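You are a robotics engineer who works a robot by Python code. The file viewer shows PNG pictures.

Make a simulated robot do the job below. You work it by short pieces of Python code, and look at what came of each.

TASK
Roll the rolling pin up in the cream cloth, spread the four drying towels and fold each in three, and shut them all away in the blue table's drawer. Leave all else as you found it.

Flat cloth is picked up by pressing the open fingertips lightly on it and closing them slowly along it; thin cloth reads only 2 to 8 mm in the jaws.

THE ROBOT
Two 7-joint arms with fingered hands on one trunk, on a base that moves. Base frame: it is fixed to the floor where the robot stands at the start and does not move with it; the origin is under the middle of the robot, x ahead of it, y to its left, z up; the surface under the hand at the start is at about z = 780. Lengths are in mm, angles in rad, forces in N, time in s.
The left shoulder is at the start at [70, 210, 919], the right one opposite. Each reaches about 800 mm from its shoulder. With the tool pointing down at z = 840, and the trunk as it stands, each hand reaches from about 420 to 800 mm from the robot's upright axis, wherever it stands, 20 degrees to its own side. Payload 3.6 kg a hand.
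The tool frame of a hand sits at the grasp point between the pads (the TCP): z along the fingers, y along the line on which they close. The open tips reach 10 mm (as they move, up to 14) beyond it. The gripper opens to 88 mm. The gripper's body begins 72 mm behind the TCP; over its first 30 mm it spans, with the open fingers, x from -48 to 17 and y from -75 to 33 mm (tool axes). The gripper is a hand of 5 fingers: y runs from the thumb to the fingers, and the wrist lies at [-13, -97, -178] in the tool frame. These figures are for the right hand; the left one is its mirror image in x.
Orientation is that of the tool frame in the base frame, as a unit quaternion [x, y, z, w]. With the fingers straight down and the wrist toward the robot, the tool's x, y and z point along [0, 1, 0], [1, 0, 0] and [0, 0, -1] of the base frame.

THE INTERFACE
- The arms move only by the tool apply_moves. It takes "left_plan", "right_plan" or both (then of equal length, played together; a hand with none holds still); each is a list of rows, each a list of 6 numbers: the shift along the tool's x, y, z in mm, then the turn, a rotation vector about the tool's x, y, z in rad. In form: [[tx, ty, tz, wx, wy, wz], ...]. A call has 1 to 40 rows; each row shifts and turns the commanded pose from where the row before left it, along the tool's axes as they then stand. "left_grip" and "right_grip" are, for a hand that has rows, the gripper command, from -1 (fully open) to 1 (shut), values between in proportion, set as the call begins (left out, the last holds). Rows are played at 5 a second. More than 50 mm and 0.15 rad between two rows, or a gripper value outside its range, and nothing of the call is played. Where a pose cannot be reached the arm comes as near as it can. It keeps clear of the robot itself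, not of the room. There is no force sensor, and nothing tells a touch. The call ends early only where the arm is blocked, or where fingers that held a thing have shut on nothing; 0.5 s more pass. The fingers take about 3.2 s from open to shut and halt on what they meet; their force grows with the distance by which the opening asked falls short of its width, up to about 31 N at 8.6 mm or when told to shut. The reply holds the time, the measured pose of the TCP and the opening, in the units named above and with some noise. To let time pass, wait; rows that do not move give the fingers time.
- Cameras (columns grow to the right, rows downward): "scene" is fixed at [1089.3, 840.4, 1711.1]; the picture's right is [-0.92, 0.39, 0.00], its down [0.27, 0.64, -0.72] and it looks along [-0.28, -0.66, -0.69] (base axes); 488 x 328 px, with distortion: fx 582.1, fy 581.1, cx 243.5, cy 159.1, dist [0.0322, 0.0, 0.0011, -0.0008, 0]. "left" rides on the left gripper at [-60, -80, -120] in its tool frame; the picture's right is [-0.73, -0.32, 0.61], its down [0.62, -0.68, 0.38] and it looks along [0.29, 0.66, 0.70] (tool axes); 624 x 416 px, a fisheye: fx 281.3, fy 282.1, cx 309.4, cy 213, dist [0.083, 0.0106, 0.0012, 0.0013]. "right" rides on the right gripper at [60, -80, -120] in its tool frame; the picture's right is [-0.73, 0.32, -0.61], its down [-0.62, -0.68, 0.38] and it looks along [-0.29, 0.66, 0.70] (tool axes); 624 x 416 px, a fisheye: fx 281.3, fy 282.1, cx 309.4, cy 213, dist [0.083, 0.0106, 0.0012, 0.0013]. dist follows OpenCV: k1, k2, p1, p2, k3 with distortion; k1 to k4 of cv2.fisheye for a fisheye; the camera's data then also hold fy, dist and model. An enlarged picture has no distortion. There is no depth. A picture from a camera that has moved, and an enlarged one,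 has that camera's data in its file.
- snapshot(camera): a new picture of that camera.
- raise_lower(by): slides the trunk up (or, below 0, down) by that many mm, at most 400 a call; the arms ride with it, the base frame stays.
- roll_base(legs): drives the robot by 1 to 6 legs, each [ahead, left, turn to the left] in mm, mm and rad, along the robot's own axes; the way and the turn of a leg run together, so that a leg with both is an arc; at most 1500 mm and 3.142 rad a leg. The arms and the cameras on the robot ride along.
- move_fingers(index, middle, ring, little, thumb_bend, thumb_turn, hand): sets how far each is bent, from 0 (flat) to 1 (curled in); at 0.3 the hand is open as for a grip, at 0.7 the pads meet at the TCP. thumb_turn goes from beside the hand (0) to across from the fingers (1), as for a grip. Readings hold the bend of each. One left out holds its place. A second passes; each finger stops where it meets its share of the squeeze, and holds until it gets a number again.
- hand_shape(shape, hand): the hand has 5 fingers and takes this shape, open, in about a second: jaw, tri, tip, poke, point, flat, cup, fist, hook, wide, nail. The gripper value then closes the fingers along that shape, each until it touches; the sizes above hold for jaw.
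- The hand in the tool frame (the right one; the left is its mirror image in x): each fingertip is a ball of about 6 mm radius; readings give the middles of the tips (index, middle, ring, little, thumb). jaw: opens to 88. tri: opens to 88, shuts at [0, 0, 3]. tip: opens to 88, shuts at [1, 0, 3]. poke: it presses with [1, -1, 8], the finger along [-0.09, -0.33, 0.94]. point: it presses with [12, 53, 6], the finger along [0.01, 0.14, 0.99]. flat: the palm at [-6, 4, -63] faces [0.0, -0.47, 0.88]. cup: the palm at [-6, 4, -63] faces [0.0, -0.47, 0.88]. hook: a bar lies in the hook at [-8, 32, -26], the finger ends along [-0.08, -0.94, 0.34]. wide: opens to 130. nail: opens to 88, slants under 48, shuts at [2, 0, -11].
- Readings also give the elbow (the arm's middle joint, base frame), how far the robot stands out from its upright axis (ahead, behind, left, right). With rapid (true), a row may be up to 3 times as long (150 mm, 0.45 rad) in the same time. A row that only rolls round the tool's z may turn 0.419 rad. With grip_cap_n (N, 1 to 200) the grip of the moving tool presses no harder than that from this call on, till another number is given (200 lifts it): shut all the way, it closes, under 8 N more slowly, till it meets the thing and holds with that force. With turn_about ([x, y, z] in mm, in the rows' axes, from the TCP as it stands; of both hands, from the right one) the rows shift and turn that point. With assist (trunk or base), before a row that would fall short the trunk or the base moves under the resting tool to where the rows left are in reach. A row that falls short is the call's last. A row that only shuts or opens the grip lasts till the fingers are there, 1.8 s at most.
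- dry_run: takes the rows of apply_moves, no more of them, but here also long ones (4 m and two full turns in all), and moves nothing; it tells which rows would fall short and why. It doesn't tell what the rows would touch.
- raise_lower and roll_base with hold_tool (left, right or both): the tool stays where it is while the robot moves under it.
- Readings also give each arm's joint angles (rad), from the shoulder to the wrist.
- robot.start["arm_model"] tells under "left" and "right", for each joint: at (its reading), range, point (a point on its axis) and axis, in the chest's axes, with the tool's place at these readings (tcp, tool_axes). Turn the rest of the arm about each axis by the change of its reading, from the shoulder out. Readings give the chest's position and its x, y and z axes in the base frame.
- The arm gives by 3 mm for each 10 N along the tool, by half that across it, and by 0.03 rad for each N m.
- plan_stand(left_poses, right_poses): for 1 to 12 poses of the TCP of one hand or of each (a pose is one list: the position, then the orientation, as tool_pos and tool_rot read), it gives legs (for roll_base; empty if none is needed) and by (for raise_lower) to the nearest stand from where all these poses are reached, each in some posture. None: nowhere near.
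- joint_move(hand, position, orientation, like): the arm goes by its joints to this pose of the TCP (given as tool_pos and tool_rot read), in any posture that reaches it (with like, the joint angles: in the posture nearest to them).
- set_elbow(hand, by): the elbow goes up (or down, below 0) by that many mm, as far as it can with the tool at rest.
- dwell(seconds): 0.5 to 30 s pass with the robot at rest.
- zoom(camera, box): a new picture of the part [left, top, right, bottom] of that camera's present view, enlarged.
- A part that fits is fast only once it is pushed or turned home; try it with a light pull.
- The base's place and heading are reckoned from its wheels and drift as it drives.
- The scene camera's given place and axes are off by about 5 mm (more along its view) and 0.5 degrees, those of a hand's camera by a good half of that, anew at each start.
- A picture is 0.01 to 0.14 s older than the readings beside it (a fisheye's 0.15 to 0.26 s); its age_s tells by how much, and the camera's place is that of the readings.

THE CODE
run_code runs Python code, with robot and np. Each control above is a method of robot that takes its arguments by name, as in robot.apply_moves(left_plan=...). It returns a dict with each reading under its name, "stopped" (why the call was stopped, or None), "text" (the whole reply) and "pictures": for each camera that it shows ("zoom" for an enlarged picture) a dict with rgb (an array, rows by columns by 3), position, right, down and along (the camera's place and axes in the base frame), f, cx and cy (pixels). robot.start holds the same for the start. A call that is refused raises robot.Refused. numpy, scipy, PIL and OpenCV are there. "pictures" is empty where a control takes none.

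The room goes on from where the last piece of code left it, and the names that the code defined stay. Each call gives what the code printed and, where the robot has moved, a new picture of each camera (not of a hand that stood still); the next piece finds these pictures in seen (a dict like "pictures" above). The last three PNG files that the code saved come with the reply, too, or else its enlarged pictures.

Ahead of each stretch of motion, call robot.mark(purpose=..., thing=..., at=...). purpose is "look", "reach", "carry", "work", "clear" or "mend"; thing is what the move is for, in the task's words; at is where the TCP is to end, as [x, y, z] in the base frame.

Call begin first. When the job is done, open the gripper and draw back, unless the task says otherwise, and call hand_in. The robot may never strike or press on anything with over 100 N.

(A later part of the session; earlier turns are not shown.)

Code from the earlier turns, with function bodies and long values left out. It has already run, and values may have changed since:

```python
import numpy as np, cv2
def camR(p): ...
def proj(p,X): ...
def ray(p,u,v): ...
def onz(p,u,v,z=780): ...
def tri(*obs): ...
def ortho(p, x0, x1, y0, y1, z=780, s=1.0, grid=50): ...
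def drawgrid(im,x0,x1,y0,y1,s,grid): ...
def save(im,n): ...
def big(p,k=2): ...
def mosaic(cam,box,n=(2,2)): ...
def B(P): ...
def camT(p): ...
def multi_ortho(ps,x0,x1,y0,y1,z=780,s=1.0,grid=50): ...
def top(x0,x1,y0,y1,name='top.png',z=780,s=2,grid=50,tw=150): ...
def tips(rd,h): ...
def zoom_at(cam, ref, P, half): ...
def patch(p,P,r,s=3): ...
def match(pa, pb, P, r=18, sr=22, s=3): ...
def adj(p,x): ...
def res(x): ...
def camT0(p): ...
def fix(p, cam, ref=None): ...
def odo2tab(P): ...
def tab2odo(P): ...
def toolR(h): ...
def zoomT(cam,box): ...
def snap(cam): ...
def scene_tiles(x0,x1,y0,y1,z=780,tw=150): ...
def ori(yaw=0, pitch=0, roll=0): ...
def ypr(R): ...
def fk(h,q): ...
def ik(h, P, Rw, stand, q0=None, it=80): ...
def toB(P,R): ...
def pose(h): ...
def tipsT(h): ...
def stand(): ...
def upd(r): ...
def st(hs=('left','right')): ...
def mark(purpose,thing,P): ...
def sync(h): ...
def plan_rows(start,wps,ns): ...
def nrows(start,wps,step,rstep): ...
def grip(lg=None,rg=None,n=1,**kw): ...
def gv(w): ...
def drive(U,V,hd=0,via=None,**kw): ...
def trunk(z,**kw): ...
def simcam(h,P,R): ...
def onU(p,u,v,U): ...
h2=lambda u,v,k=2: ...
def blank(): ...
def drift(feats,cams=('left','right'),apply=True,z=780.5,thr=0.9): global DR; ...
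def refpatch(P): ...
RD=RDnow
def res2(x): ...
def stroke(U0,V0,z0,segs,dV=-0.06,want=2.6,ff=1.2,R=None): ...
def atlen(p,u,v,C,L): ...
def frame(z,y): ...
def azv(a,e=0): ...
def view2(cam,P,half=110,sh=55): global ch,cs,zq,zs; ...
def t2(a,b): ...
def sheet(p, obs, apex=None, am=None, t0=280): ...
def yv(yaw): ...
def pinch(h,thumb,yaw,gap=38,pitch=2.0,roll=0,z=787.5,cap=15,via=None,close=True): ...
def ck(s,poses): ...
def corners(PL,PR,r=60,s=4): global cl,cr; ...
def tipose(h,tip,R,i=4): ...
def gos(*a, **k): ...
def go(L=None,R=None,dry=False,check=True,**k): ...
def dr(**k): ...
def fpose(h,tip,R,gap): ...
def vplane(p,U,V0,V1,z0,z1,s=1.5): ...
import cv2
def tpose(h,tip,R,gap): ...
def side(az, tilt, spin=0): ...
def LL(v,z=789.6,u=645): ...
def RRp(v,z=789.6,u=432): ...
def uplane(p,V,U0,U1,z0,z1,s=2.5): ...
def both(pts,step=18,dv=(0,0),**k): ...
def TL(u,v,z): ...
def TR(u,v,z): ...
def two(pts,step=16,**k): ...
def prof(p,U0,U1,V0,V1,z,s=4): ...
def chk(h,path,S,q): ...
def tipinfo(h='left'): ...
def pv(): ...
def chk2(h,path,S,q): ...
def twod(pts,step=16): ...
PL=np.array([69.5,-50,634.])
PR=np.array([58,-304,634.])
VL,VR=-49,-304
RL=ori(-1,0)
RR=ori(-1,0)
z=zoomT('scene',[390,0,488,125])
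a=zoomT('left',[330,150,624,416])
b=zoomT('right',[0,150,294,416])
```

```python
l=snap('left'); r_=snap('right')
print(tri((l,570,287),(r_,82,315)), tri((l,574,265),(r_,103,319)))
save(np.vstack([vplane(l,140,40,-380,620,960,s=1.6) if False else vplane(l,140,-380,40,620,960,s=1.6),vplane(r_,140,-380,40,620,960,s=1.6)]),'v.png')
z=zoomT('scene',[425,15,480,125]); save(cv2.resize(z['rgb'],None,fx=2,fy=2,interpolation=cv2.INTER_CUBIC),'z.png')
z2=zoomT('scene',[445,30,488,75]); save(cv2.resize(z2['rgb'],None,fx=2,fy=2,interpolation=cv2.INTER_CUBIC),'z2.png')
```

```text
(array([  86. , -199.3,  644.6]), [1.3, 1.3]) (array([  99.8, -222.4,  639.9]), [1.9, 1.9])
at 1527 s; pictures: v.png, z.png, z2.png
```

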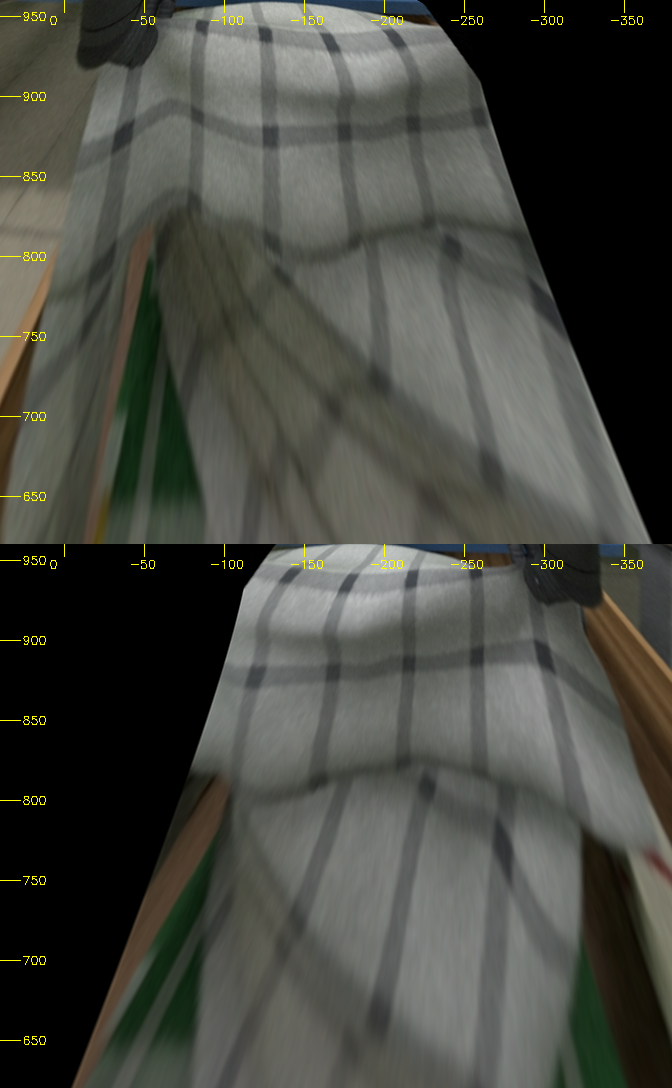

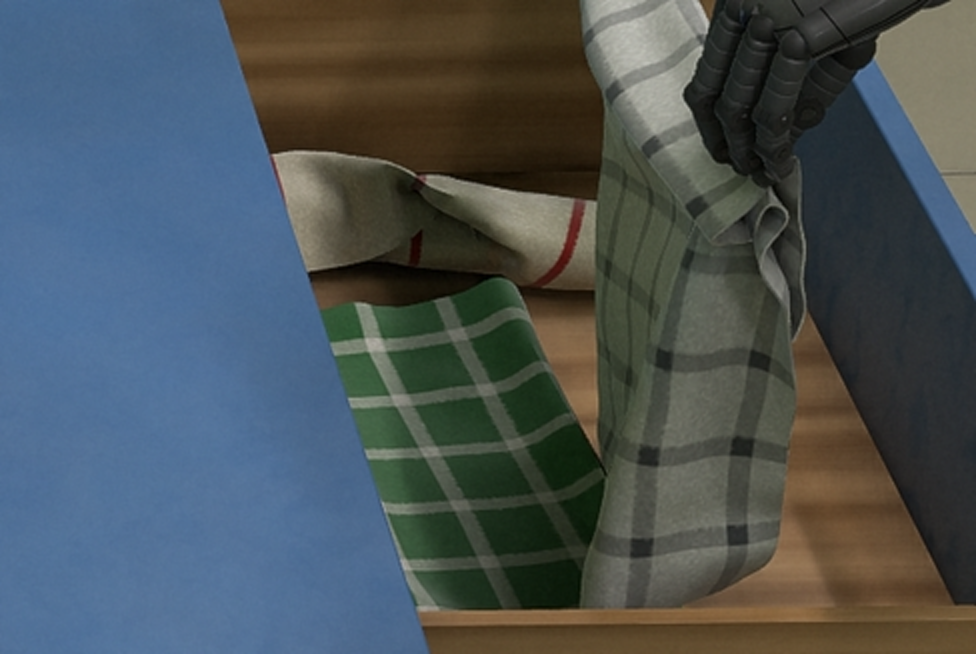

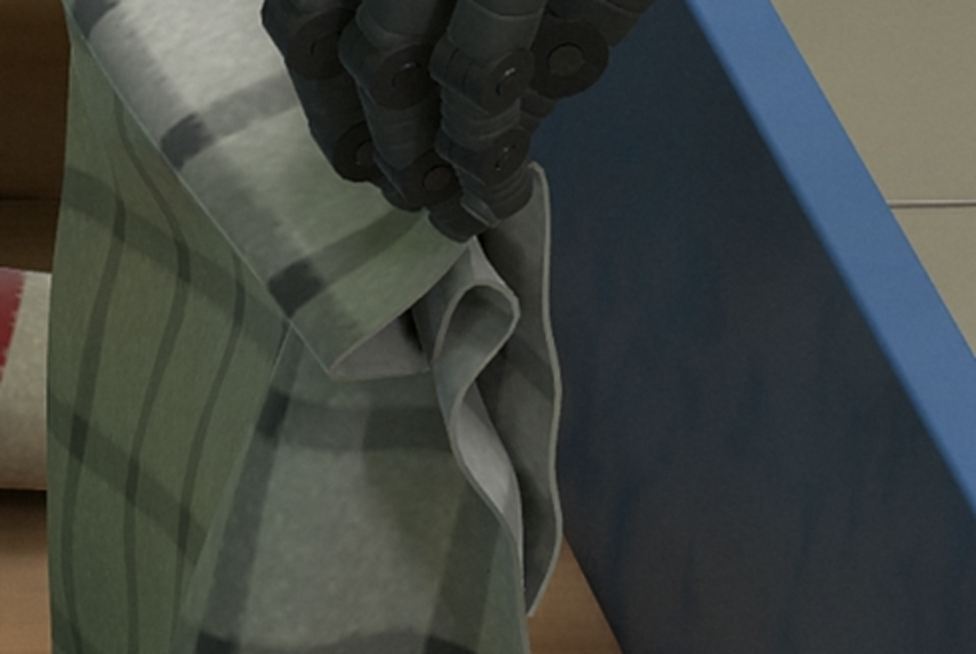

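```python
mark('mend','grey drying towel: carry it to the table',np.array([200,-176,1080.]))
trunk(1388); sync('left'); sync('right')
gos(L=[(np.array([190,-64,1135.]),ori(-1,3))],R=[(np.array([190,-288,1022.]),ori(-1,3))],step=12)
st()
l=snap('left'); r_=snap('right')
z=zoomT('scene',[370,0,488,125]); save(z['rgb'],'z.png')
a=zoomT('left',[330,150,624,416]); b=zoomT('right',[0,150,294,416])
save(np.hstack([a['rgb'],b['rgb']]),'h.png')
```

```text
left [ 189.6  -64.3 1135.7] [-1.2  2.6 -0. ] err [-0.4 -0.3  0.7] gap 6.9
right [ 189.3 -287.7 1022.4] [-1.   3.1  0.1] err [-0.7  0.3  0.4] gap 5.8
left [ 189.6  -64.3 1135.7] [-1.2  2.6 -0. ] gap 6.9 q [ 1.57  0.91 -1.88  2.34  0.64 -1.33  1.62]
right [ 189.3 -287.7 1022.4] [-1.   3.1  0.1] gap 5.8 q [ 1.35  0.58 -2.02  2.07  0.38 -1.31  1.87]
stand [-265.4 -203.9   -0.9 1389.1] t 1531.9
at 1533 s; pictures: scene, right, left, z.png, h.png
```

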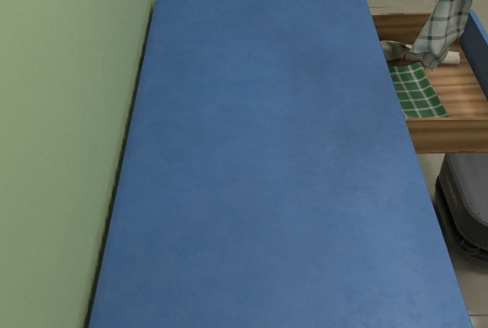

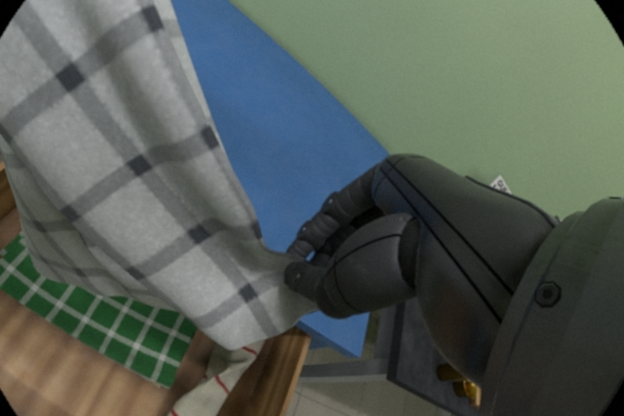

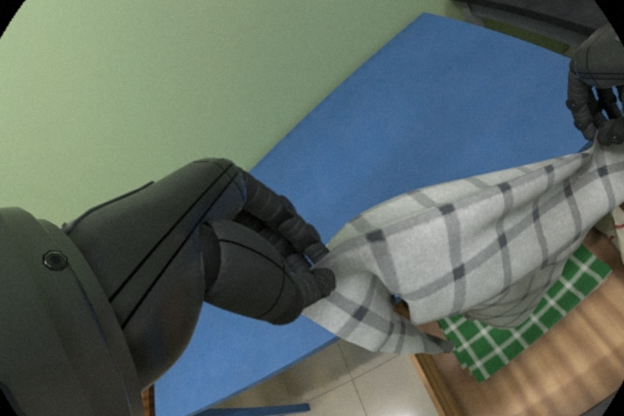

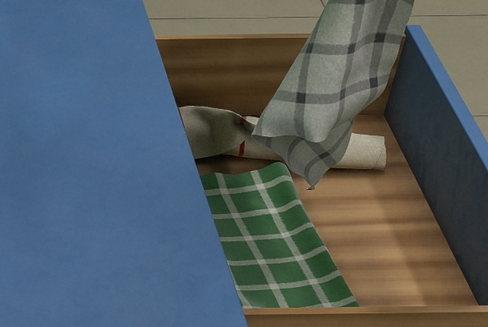

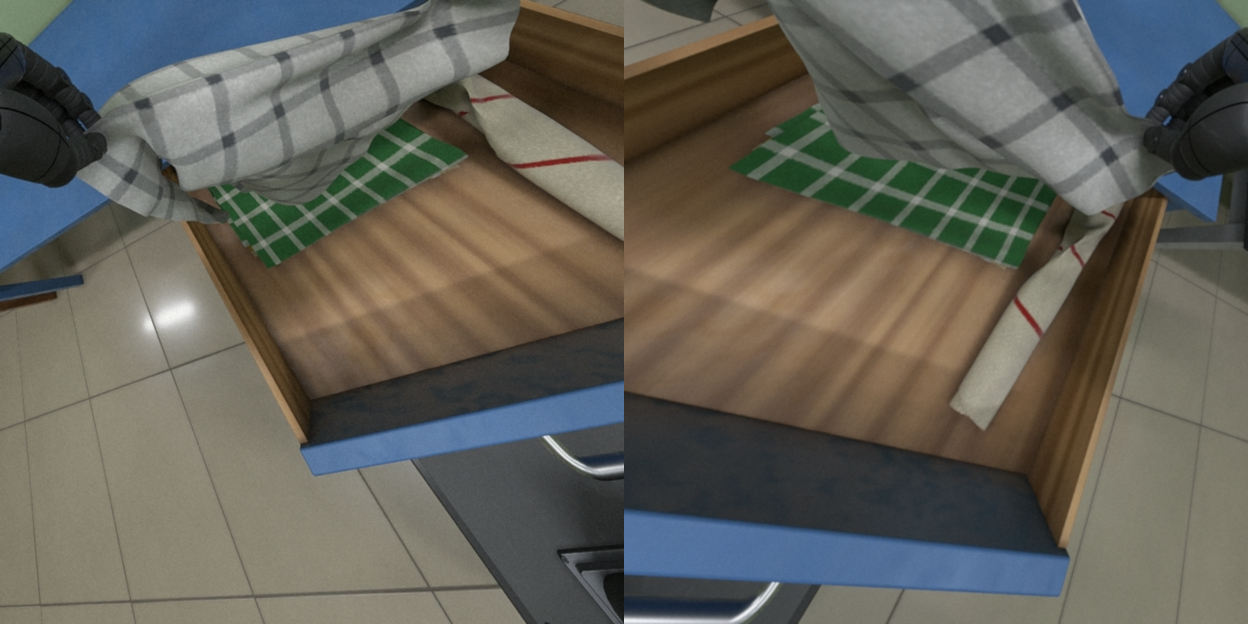

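```python
z=zoomT('scene',[370,0,488,125])
print(tri((z,312,189),(r_,45,276)), tri((z,312,189),(l,508,329)))
print(tri((z,322,141),(l,470,322)), tri((z,253,134),(l,440,305)))
save(np.hstack([uplane(z,-100,80,320,740,1000,s=2.4),uplane(z,-200,80,320,740,1000,s=2.4)]),'u.png')
a=zoomT('left',[410,250,570,350]); b=zoomT('right',[0,210,150,320])
save(np.hstack([a['rgb'],b['rgb']]),'h.png')
```

```text
(array([ 159. , -132.5,  766.3]), [13.6, 13.6]) (array([ 159. , -133.6,  764.1]), [13.3, 13.3])
(array([182.1, -96.3, 850.1]), [8.1, 8.1]) (array([239.2, -83.6, 858.2]), [25.7, 25.7])
at 1534 s; pictures: u.png, h.png
```

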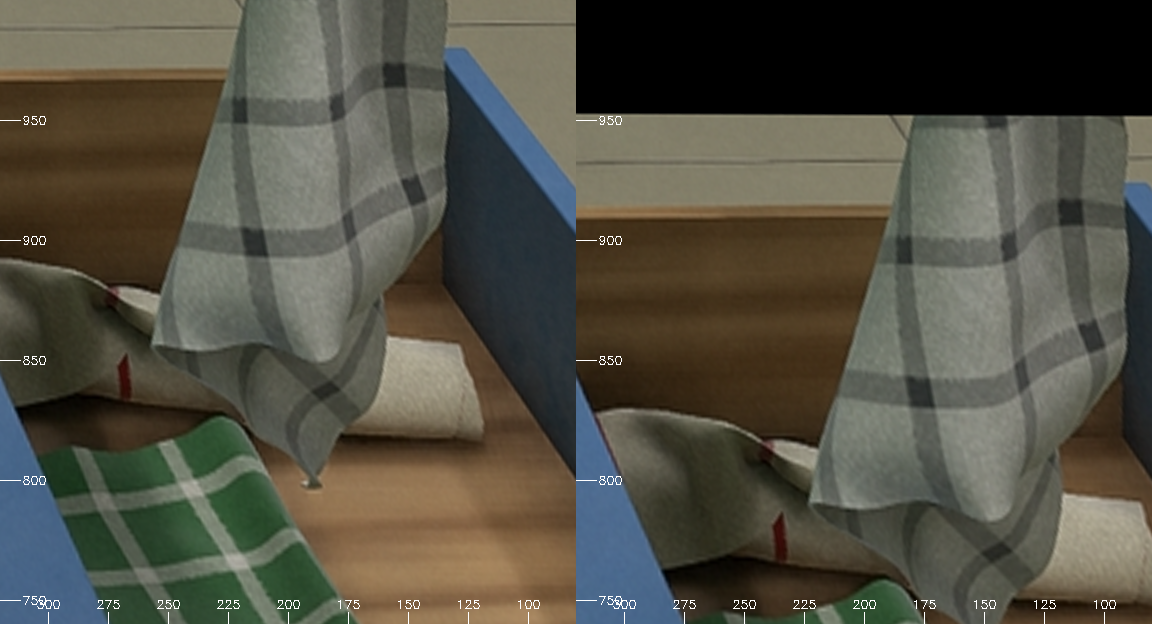

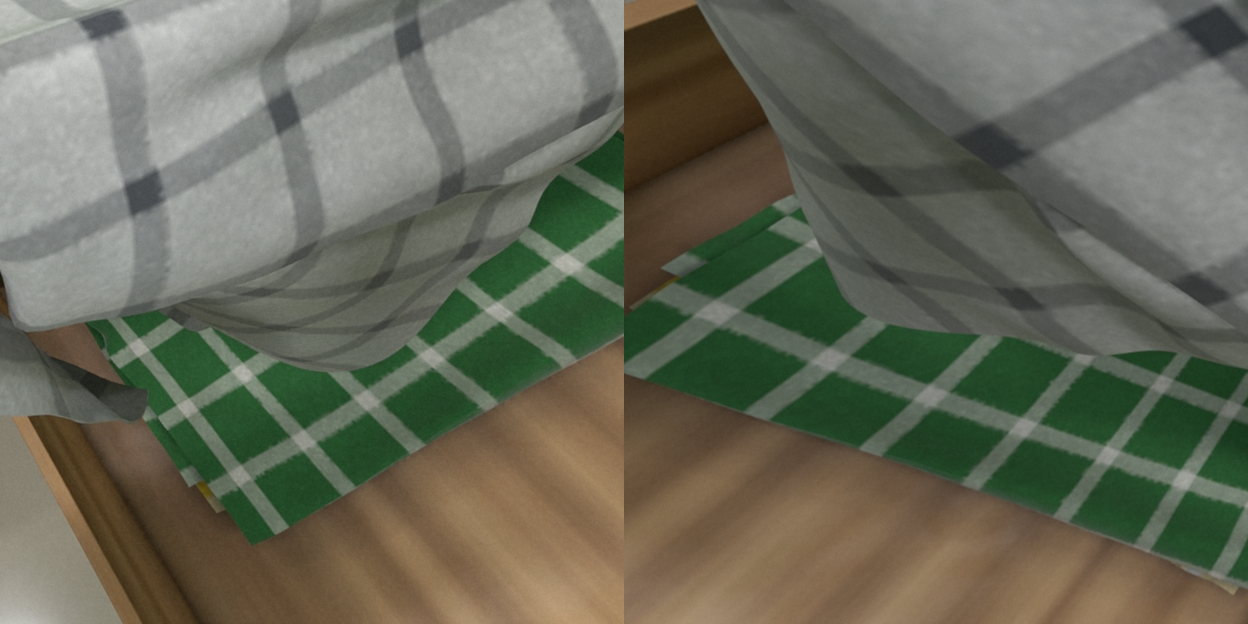

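```python
def rayV(p,u,v,Vs):
    A=onz(p,u,v,z=600); Bp=onz(p,u,v,z=1000)
    return np.array([A+(Bp-A)*((V-A[1])/(Bp[1]-A[1])) for V in Vs])
Vs=np.arange(0,-301,-25)
ims=[]
for p in (a,b):
    im=p['rgb'].copy()
    for (u,v),c in (((312,189),(255,0,0)),((253,134),(0,0,255)),((322,141),(255,255,0))):
        P=rayV(z,u,v,Vs); uv=proj(p,P)
        for V,q in zip(Vs,uv):
            if np.all(np.isfinite(q)) and abs(q).max()<2000:
                cv2.circle(im,(int(q[0]),int(q[1])),3,c,-1)
                if V%50==0: cv2.putText(im,str(V),(int(q[0])+4,int(q[1])),0,0.4,c,1)
    ims.append(im)
save(np.hstack(ims),'h.png')
print(np.round(rayV(z,312,189,Vs[::2]))); print(np.round(rayV(z,253,134,Vs[::2])))
zz=zoomT('scene',[405,15,475,75]); save(cv2.resize(zz['rgb'],None,fx=2,fy=2,interpolation=cv2.INTER_CUBIC),'z.png')
```

```text
[[ 226.    0.  863.]
 [ 206.  -50.  828.]
 [ 186. -100.  793.]
 [ 167. -150.  757.]
 [ 147. -200.  722.]
 [ 127. -250.  687.]
 [ 108. -300.  651.]]
[[ 294.    0.  925.]
 [ 277.  -50.  892.]
 [ 260. -100.  860.]
 [ 243. -150.  827.]
 [ 226. -200.  794.]
 [ 209. -250.  761.]
 [ 193. -300.  728.]]
at 1534 s; pictures: h.png, z.png
```

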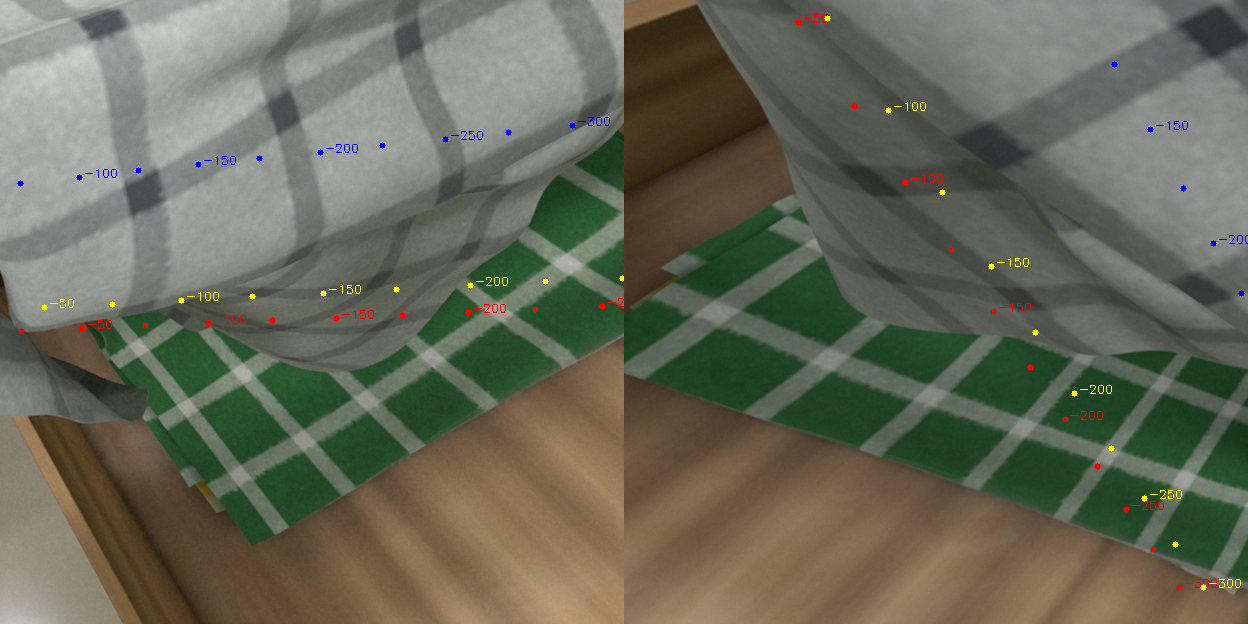

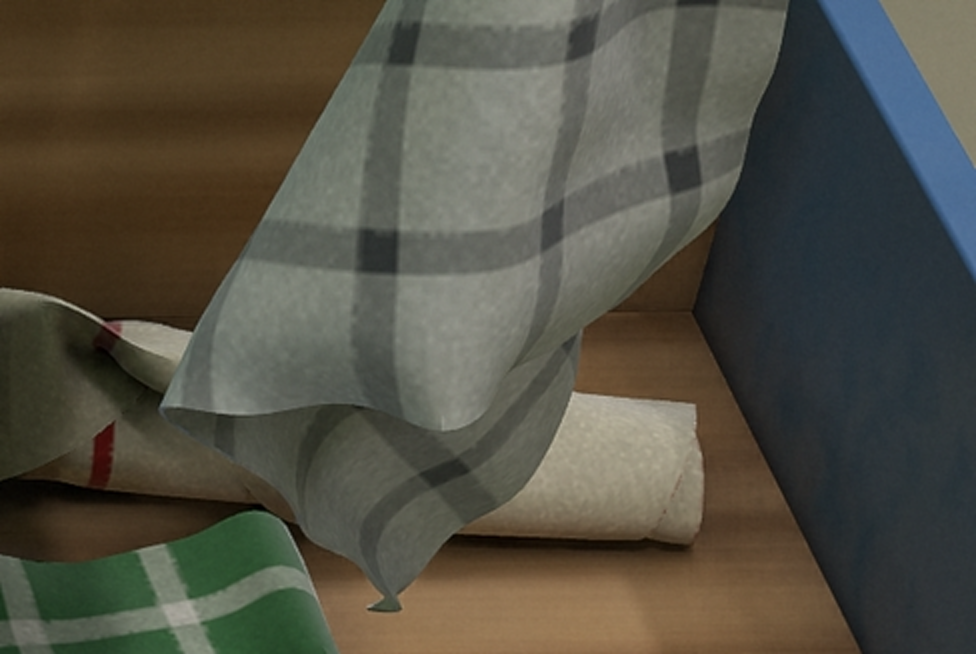

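```python
gos(L=[(np.array([195,-51,1085.]),ori(-1,3)),(np.array([200,-64,1025.]),ori(-1,3))],R=[(np.array([195,-303,1085.]),ori(-1,3)),(np.array([200,-288,1138.]),ori(-1,3))],step=12)
st()
z=zoomT('scene',[370,0,488,125]); save(z['rgb'],'z.png')
a=zoomT('left',[330,150,624,416]); b=zoomT('right',[0,150,294,416])
save(np.hstack([a['rgb'],b['rgb']]),'h.png')
```

```text
left [ 199.9  -65.1 1025.4] [-1.2  2.6 -0.2] err [-0.1 -1.1  0.4] gap 6.9
right [ 198.6 -288.  1137.9] [-1.   2.6  0.1] err [-1.4  0.  -0.1] gap 5.8
left [ 199.9  -65.1 1025.4] [-1.2  2.6 -0.2] gap 6.9 q [ 1.33  0.82 -1.98  2.12  0.34 -1.18  1.73]
right [ 198.6 -288.  1137.9] [-1.   2.6  0.1] gap 5.8 q [ 1.78  0.59 -2.07  2.23  0.75 -1.29  1.87]
stand [-265.4 -203.9   -0.9 1388.2] t 1537.0
at 1538 s; pictures: scene, right, left, z.png, h.png
```

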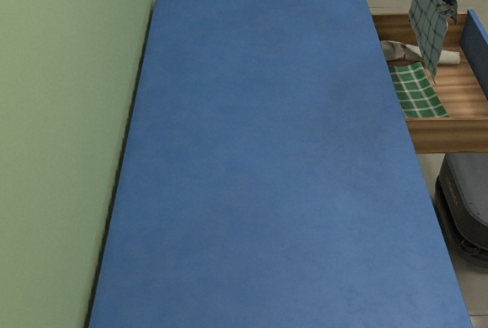

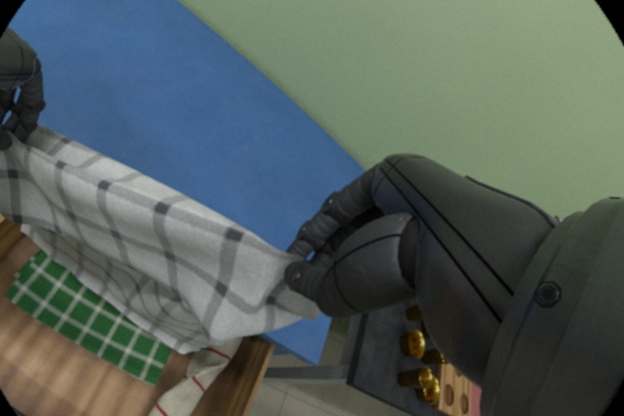

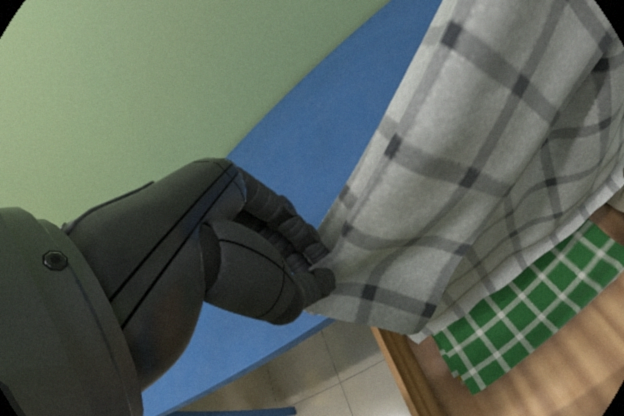

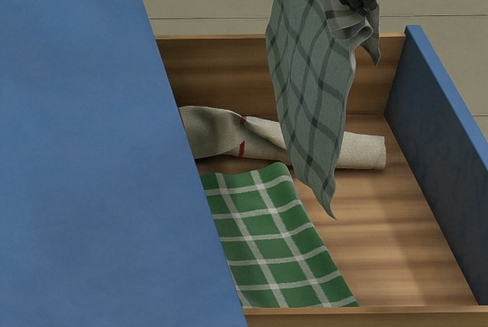

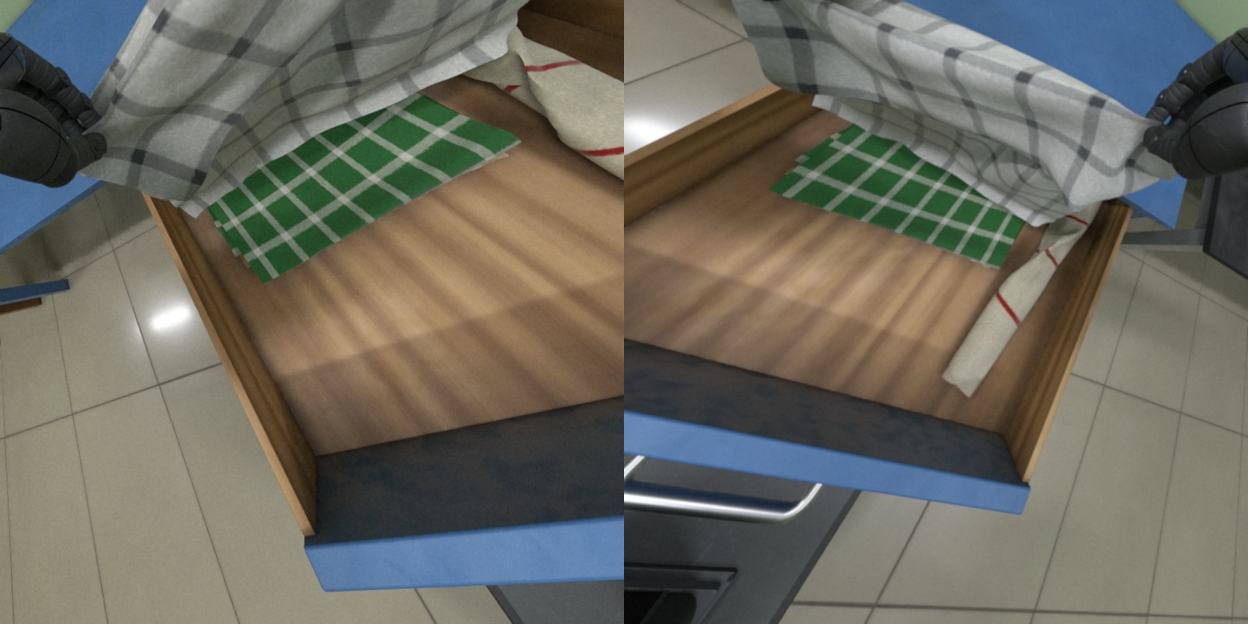

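```python
print(tri((a,196,217),(b,190,106)), tri((a,196,217),(z,334,219)))
print(tri((a,512,52),(b,416,226)))
qL=np.array(RD['left_joint angles']); qR=np.array(RD['right_joint angles'])
for Ub in (-60,-90):
    chk2('left',[((u,-64,zz_),ori(0,pp)) for u,zz_,pp in((450,1025,3),(590,1000,12),(500,910,8),(400,810,4),(320,830,4))],(Ub,-190,0,1388),qL)
    chk2('right',[((u,-288,zz_),ori(0,pp)) for u,zz_,pp in((450,1138,3),(590,1113,12),(500,1023,8),(400,923,4),(310,830,4))],(Ub,-190,0,1388),qR)
```

```text
(array([185. , -31.5, 783.8]), [3.1, 3.1]) (array([180. , -37.4, 800.3]), [1.1, 1.1])
(array([ 174.2, -335.6,  793.3]), [5.6, 5.6])
left (-60, -190, 0, 1388) (450, 1025) e0 m0.25 | (590, 1000) e0 m0.56 | (500, 910) e0 m0.53 | (400, 810) e0 m0.60 | (320, 830) e0 m0.48
right (-60, -190, 0, 1388) (450, 1138) e0 m0.21 | (590, 1113) e0 m0.38 | (500, 1023) e0 m0.29 | (400, 923) e0 m0.25 | (310, 830) e0 m0.41
left (-90, -190, 0, 1388) (450, 1025) e0 m0.31 | (590, 1000) e0 m0.64 | (500, 910) e0 m0.59 | (400, 810) e0 m0.65 | (320, 830) e0 m0.50
right (-90, -190, 0, 1388) (450, 1138) e0 m0.25 | (590, 1113) e0 m0.44 | (500, 1023) e0 m0.35 | (400, 923) e0 m0.31 | (310, 830) e0 m0.42
at 1538 s; pictures: none, as the robot has not moved
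```

```python
mark('mend','grey drying towel: spread on the table',np.array([360,-150,800.]))
gos(L=[(np.array([215,-64,1050.]),ori(-1,5))],R=[(np.array([215,-288,1160.]),ori(-1,5))],step=14)
drive(-92,-178,0); sync('left'); sync('right'); st()
l=snap('left'); r_=snap('right'); z=zoomT('scene',[300,0,440,130]); save(z['rgb'],'z.png')
print(RD['text'][:300])
```

```text
left [ 215.   -64.6 1050.6] [-1.3  4.9 -0.2] err [-0.  -0.6  0.6] gap 6.9
right [ 214.3 -287.8 1160.4] [-1.   4.9 -0. ] err [-0.7  0.2  0.4] gap 5.8
left [ 383.7  -31.  1052.2] [-0.1  5.2 -0.1] gap 6.9 q [ 1.38  0.84 -1.96  2.15  0.36 -1.2   1.7 ]
right [ 387.1 -254.6 1162. ] [ 0.1  5.1 -0. ] gap 5.8 q [ 1.85  0.58 -2.08  2.22  0.78 -1.27  1.87]
stand [ -88.1 -178.8    0.1 1387.6] t 1541.1
left [ 383.7  -31.  1052.2] [-0.1  5.2 -0.1] gap 6.9 q [ 1.38  0.84 -1.96  2.15  0.36 -1.2   1.7 ]
right [ 387.1 -254.6 1162. ] [ 0.1  5.1 -0. ] gap 5.8 q [ 1.85  0.58 -2.08  2.22  0.78 -1.27  1.87]
stand [ -88.1 -178.8    0.1 1387.6] t 1541.1
clock: 1541.1
left_tool_pos: [316.6, -168.0, 1052.2]
left_tool_rot: [0.836, 0.546, 0.024, 0.038]
left_finger_gap: 6.9
left_shape: jaw
left_bend: [0.7, 0.68, 0.71, 0.71, 0.68, 1.0]
left_fingertips: [[-4.2, 8.7, 1.8], [9.0, 8.5, 3.0], [22.9, 4.6, -0.3], [36.2, 5.7, -10.0], [0.7, -5.3, 1.5]]
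left_joint
at 1542 s; pictures: scene, right, left, z.png
```

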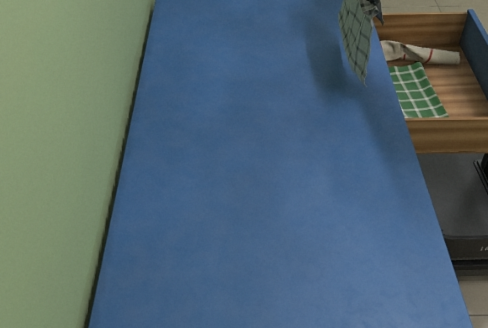

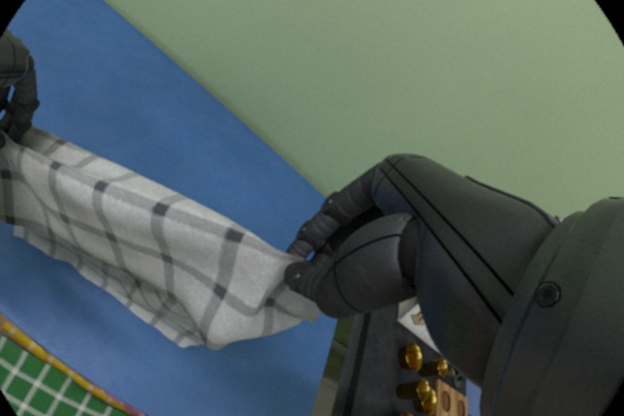

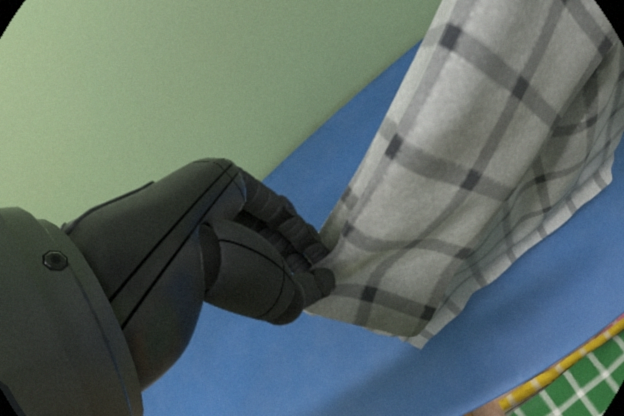

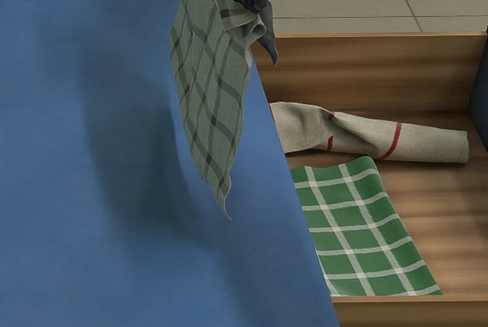

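```python
VL,VR=-31,-255
Lp=[(np.array([560,VL,1045.]),ori(0,11)),(np.array([615,VL,1022.]),ori(0,14)),(np.array([606,VL,1008.]),ori(0,14)),(np.array([392,VL,803.]),ori(0,3)),(np.array([390,VL,802.]),ori(0,3)),(np.array([390,VL,801.]),ori(0,3))]
Rp=[(np.array([560,VR,1155.]),ori(0,11)),(np.array([615,VR,1132.]),ori(0,14)),(np.array([606,VR,1118.]),ori(0,14)),(np.array([392,VR-2,913.]),ori(0,3)),(np.array([318,-266,836.]),ori(0,3)),(np.array([342,-270,806.]),ori(0,3))]
gos(L=Lp,R=Rp,step=16)
st(); z=zoomT('scene',[255,10,400,110]); save(z['rgb'],'z.png'); save(ortho(z,280,660,-340,40,z=783,s=2),'o.png')
```

```text
left [392.3 -30.9 800.2] [-0.1  3.1 -0. ] err [ 2.3  0.1 -0.8] gap 6.7
right [ 345.8 -268.5  804.9] [-0.2  2.8  0.1] err [ 3.8  1.5 -1.1] gap 5.8
left [392.3 -30.9 800.2] [-0.1  3.1 -0. ] gap 6.7 q [ 0.82  0.49 -1.9   1.28 -0.06 -0.78  1.9 ]
right [ 345.8 -268.5  804.9] [-0.2  2.8  0.1] gap 5.8 q [ 0.9   0.38 -2.12  1.41 -0.02 -0.98  2.09]
stand [ -88.1 -178.7    0.1 1388.3] t 1556.0
at 1556 s; pictures: scene, right, left, z.png, o.png
```

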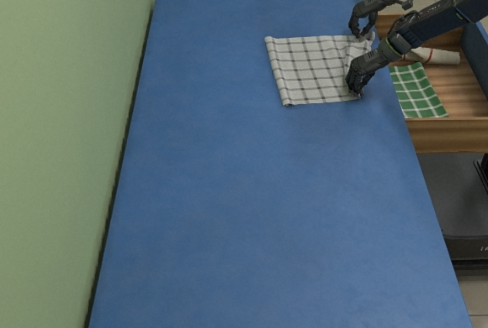

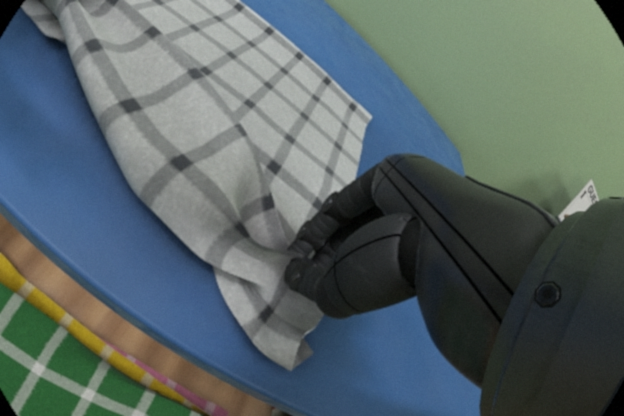

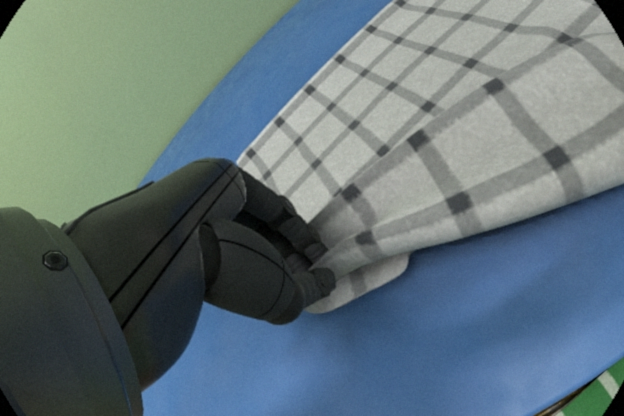

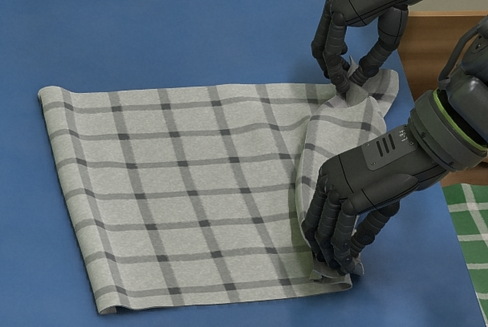

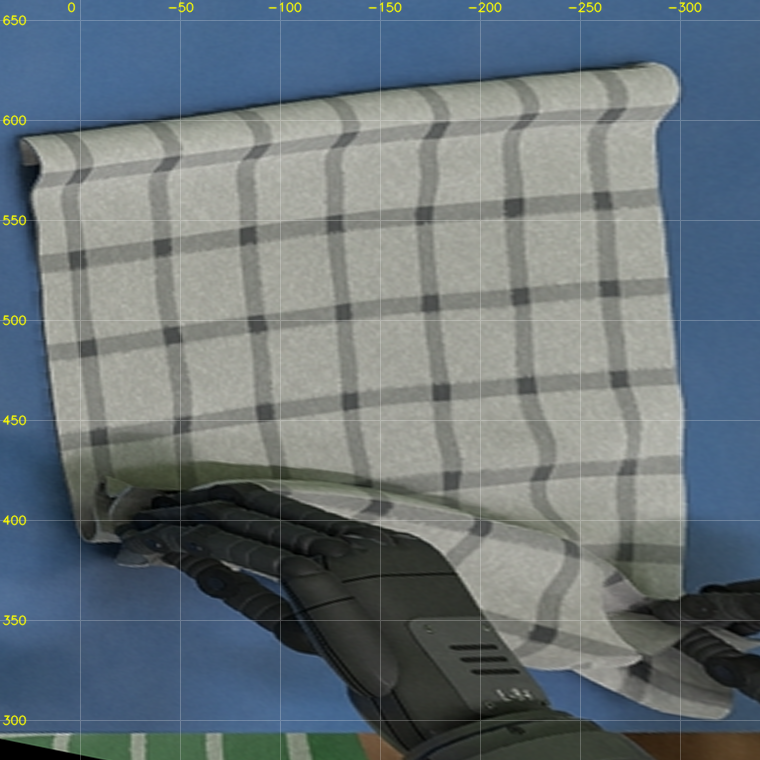

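```python
z=zoomT('scene',[315,80,372,112]); save(cv2.resize(z['rgb'],None,fx=2,fy=2,interpolation=cv2.INTER_CUBIC),'z.png')
pv()
```

```text
at 1556 s; pictures: z.png, pv.png
```

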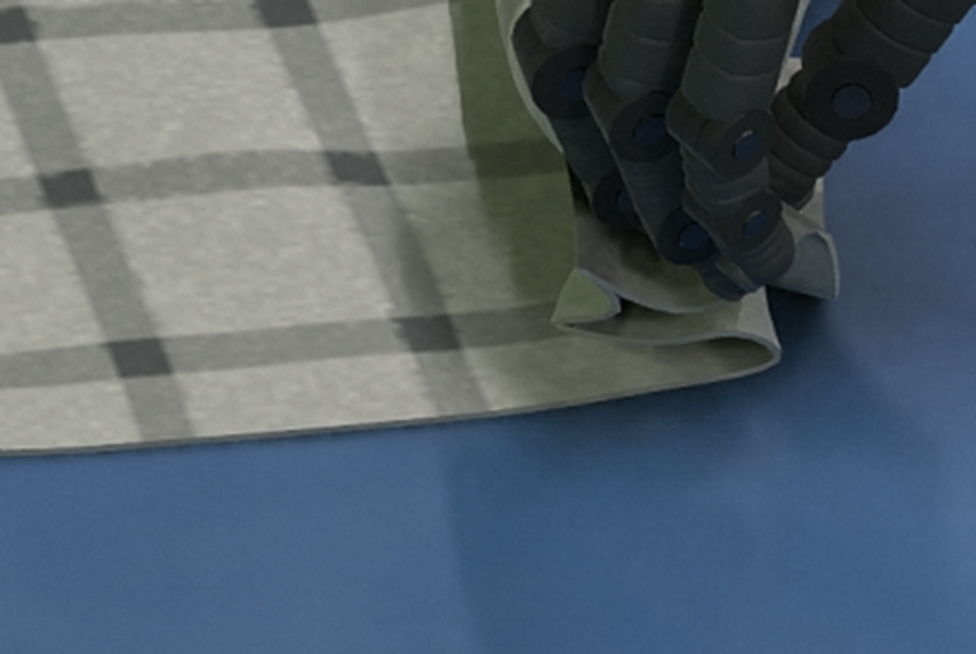

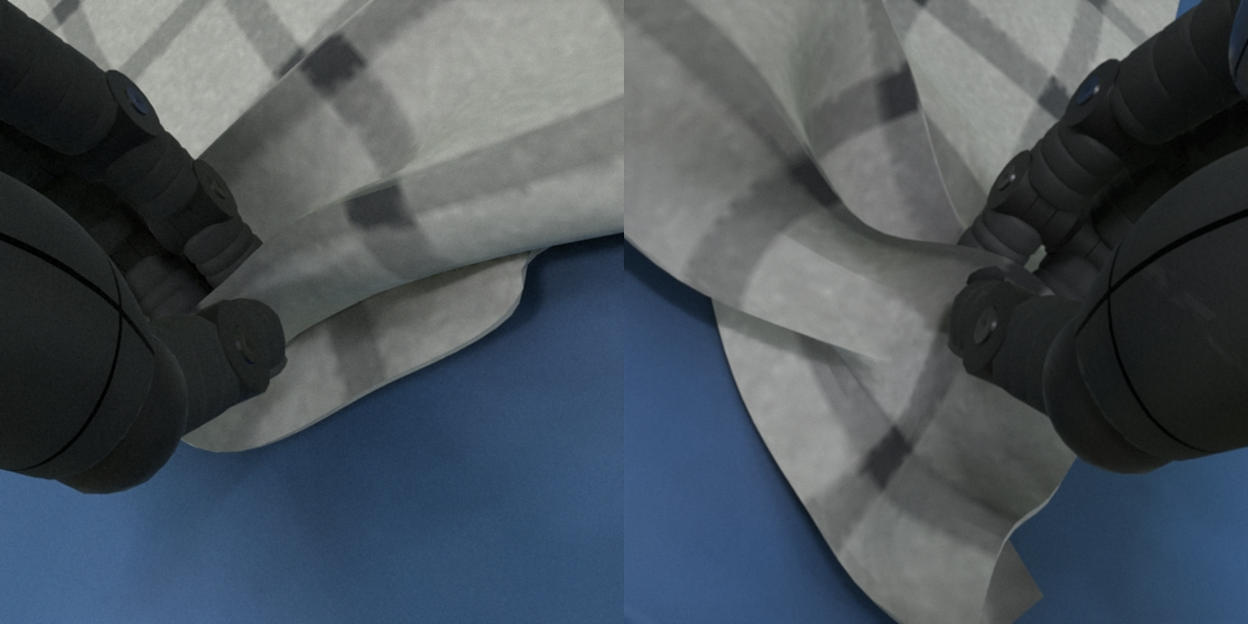

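```python
mark('reach','grey drying towel',np.array([493,-141,788.]))
gos(L=[(np.array([388,-31,808.]),ori(0,3))],R=[(np.array([342,-270,812.]),ori(0,3))],lg=gv(44),rg=gv(44),step=2,hold=4,grip_cap_n=20)
RL=ori(7,0); RR=ori(5,0)
go(L=[(np.array([390,-31,850.]),ori(1,2)),(np.array([477,-11,885.]),RL)],R=[(np.array([346,-270,856.]),ori(1,2)),(np.array([504,-273,885.]),RR)],step=24)
trunk(1335); sync('left'); sync('right'); st()
l=snap('left'); r_=snap('right'); z=zoomT('scene',[255,10,400,110]); save(z['rgb'],'z.png')
save(np.hstack([ortho(l,390,640,-150,50,z=782,s=2.4,grid=25),ortho(r_,390,640,-330,-130,z=782,s=2.4,grid=25)]),'o.png')
```

```text
left [391.  -30.7 807.1] [-0.1  3.1 -0. ] err [ 3.   0.3 -0.9] gap 43.9
right [ 345.7 -268.7  810.6] [-0.2  2.8  0.1] err [ 3.7  1.3 -1.4] gap 43.7
left [479.8 -10.7 883.3] [ 7.1 -0.3  0.1] err [ 2.8  0.3 -1.7] gap 43.9
right [ 508.2 -271.3  883. ] [ 5.  -0.1  0.2] err [ 4.2  1.7 -2. ] gap 43.7
left [480.4 -10.8 830.9] [ 7.1 -0.3  0.1] gap 43.9 q [ 1.08  0.51 -1.9   1.28  0.41 -0.79  1.65]
right [ 508.6 -271.7  830.2] [ 5.  -0.1  0.1] gap 43.7 q [ 1.2   0.27 -2.15  1.08  0.56 -0.57  1.62]
stand [ -88.1 -178.7    0.1 1334.5] t 1561.3
at 1561 s; pictures: scene, right, left, z.png, o.png
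```

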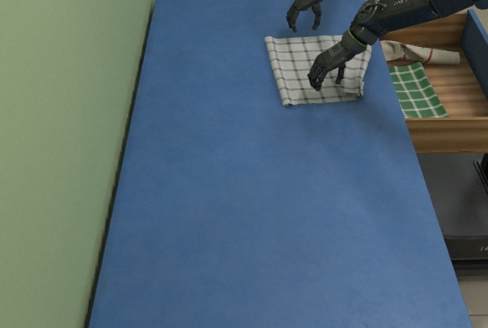

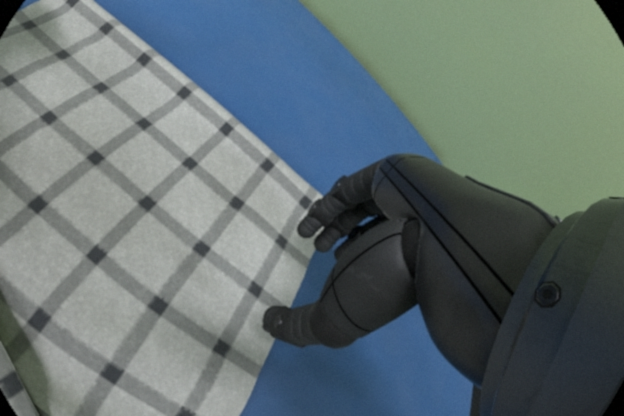

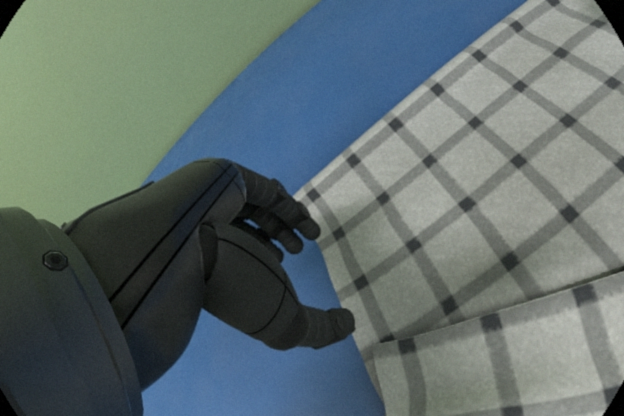

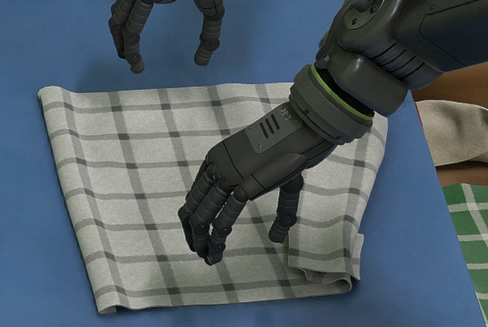

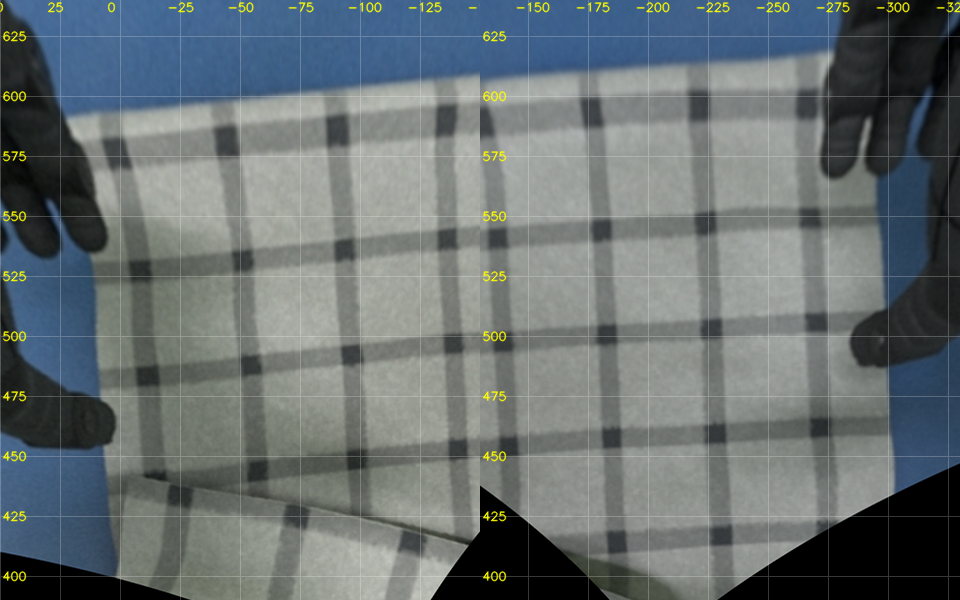

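```python
print(np.round(tipsT('left')[[0,1,4]],1),np.round(tipsT('right')[[0,1,4]],1))
RL=ori(7,1); RR=ori(4,0.5); PL=np.array([478.5,-15,787.8]); PR=np.array([499.5,-275.5,787.8])
go(L=[(PL+[0,0,12],RL)],R=[(PR+[0,0,12],RR)],step=14,lg=gv(40),rg=gv(42)); go(L=[(PL,RL)],R=[(PR,RR)],step=4)
print(np.round(tipsT('left')[[0,1,4]],1),np.round(tipsT('right')[[0,1,4]],1)); pv()
```

```text
[[508.6 -12.1 828.3]
 [506.4   3.  826.3]
 [451.2 -14.6 828.1]] [[ 536.3 -264.4  827.3]
 [ 537.4 -277.8  827.6]
 [ 478.9 -274.7  827.6]]
left [477.8 -14.5 798.7] [ 7.   1.  -0.3] err [-0.7  0.5 -1.1] gap 40.0
right [ 499.  -275.2  799.5] [4.  0.2 0.1] err [-0.5  0.3 -0.3] gap 42.6
left [477.7 -15.1 790.2] [ 7.   1.  -0.3] err [-0.8 -0.1  2.4] gap 40.0
right [ 499.4 -275.2  790.5] [4.  0.4 0.1] err [-0.1  0.3  2.7] gap 42.8
[[503.9 -16.2 788.1]
 [503.   -2.6 787.5]
 [451.7 -17.7 787.9]] [[ 526.3 -268.3  788.2]
 [ 527.3 -282.5  787.8]
 [ 471.2 -277.4  789.7]]
at 1564 s; pictures: scene, right, left, pv.png
```

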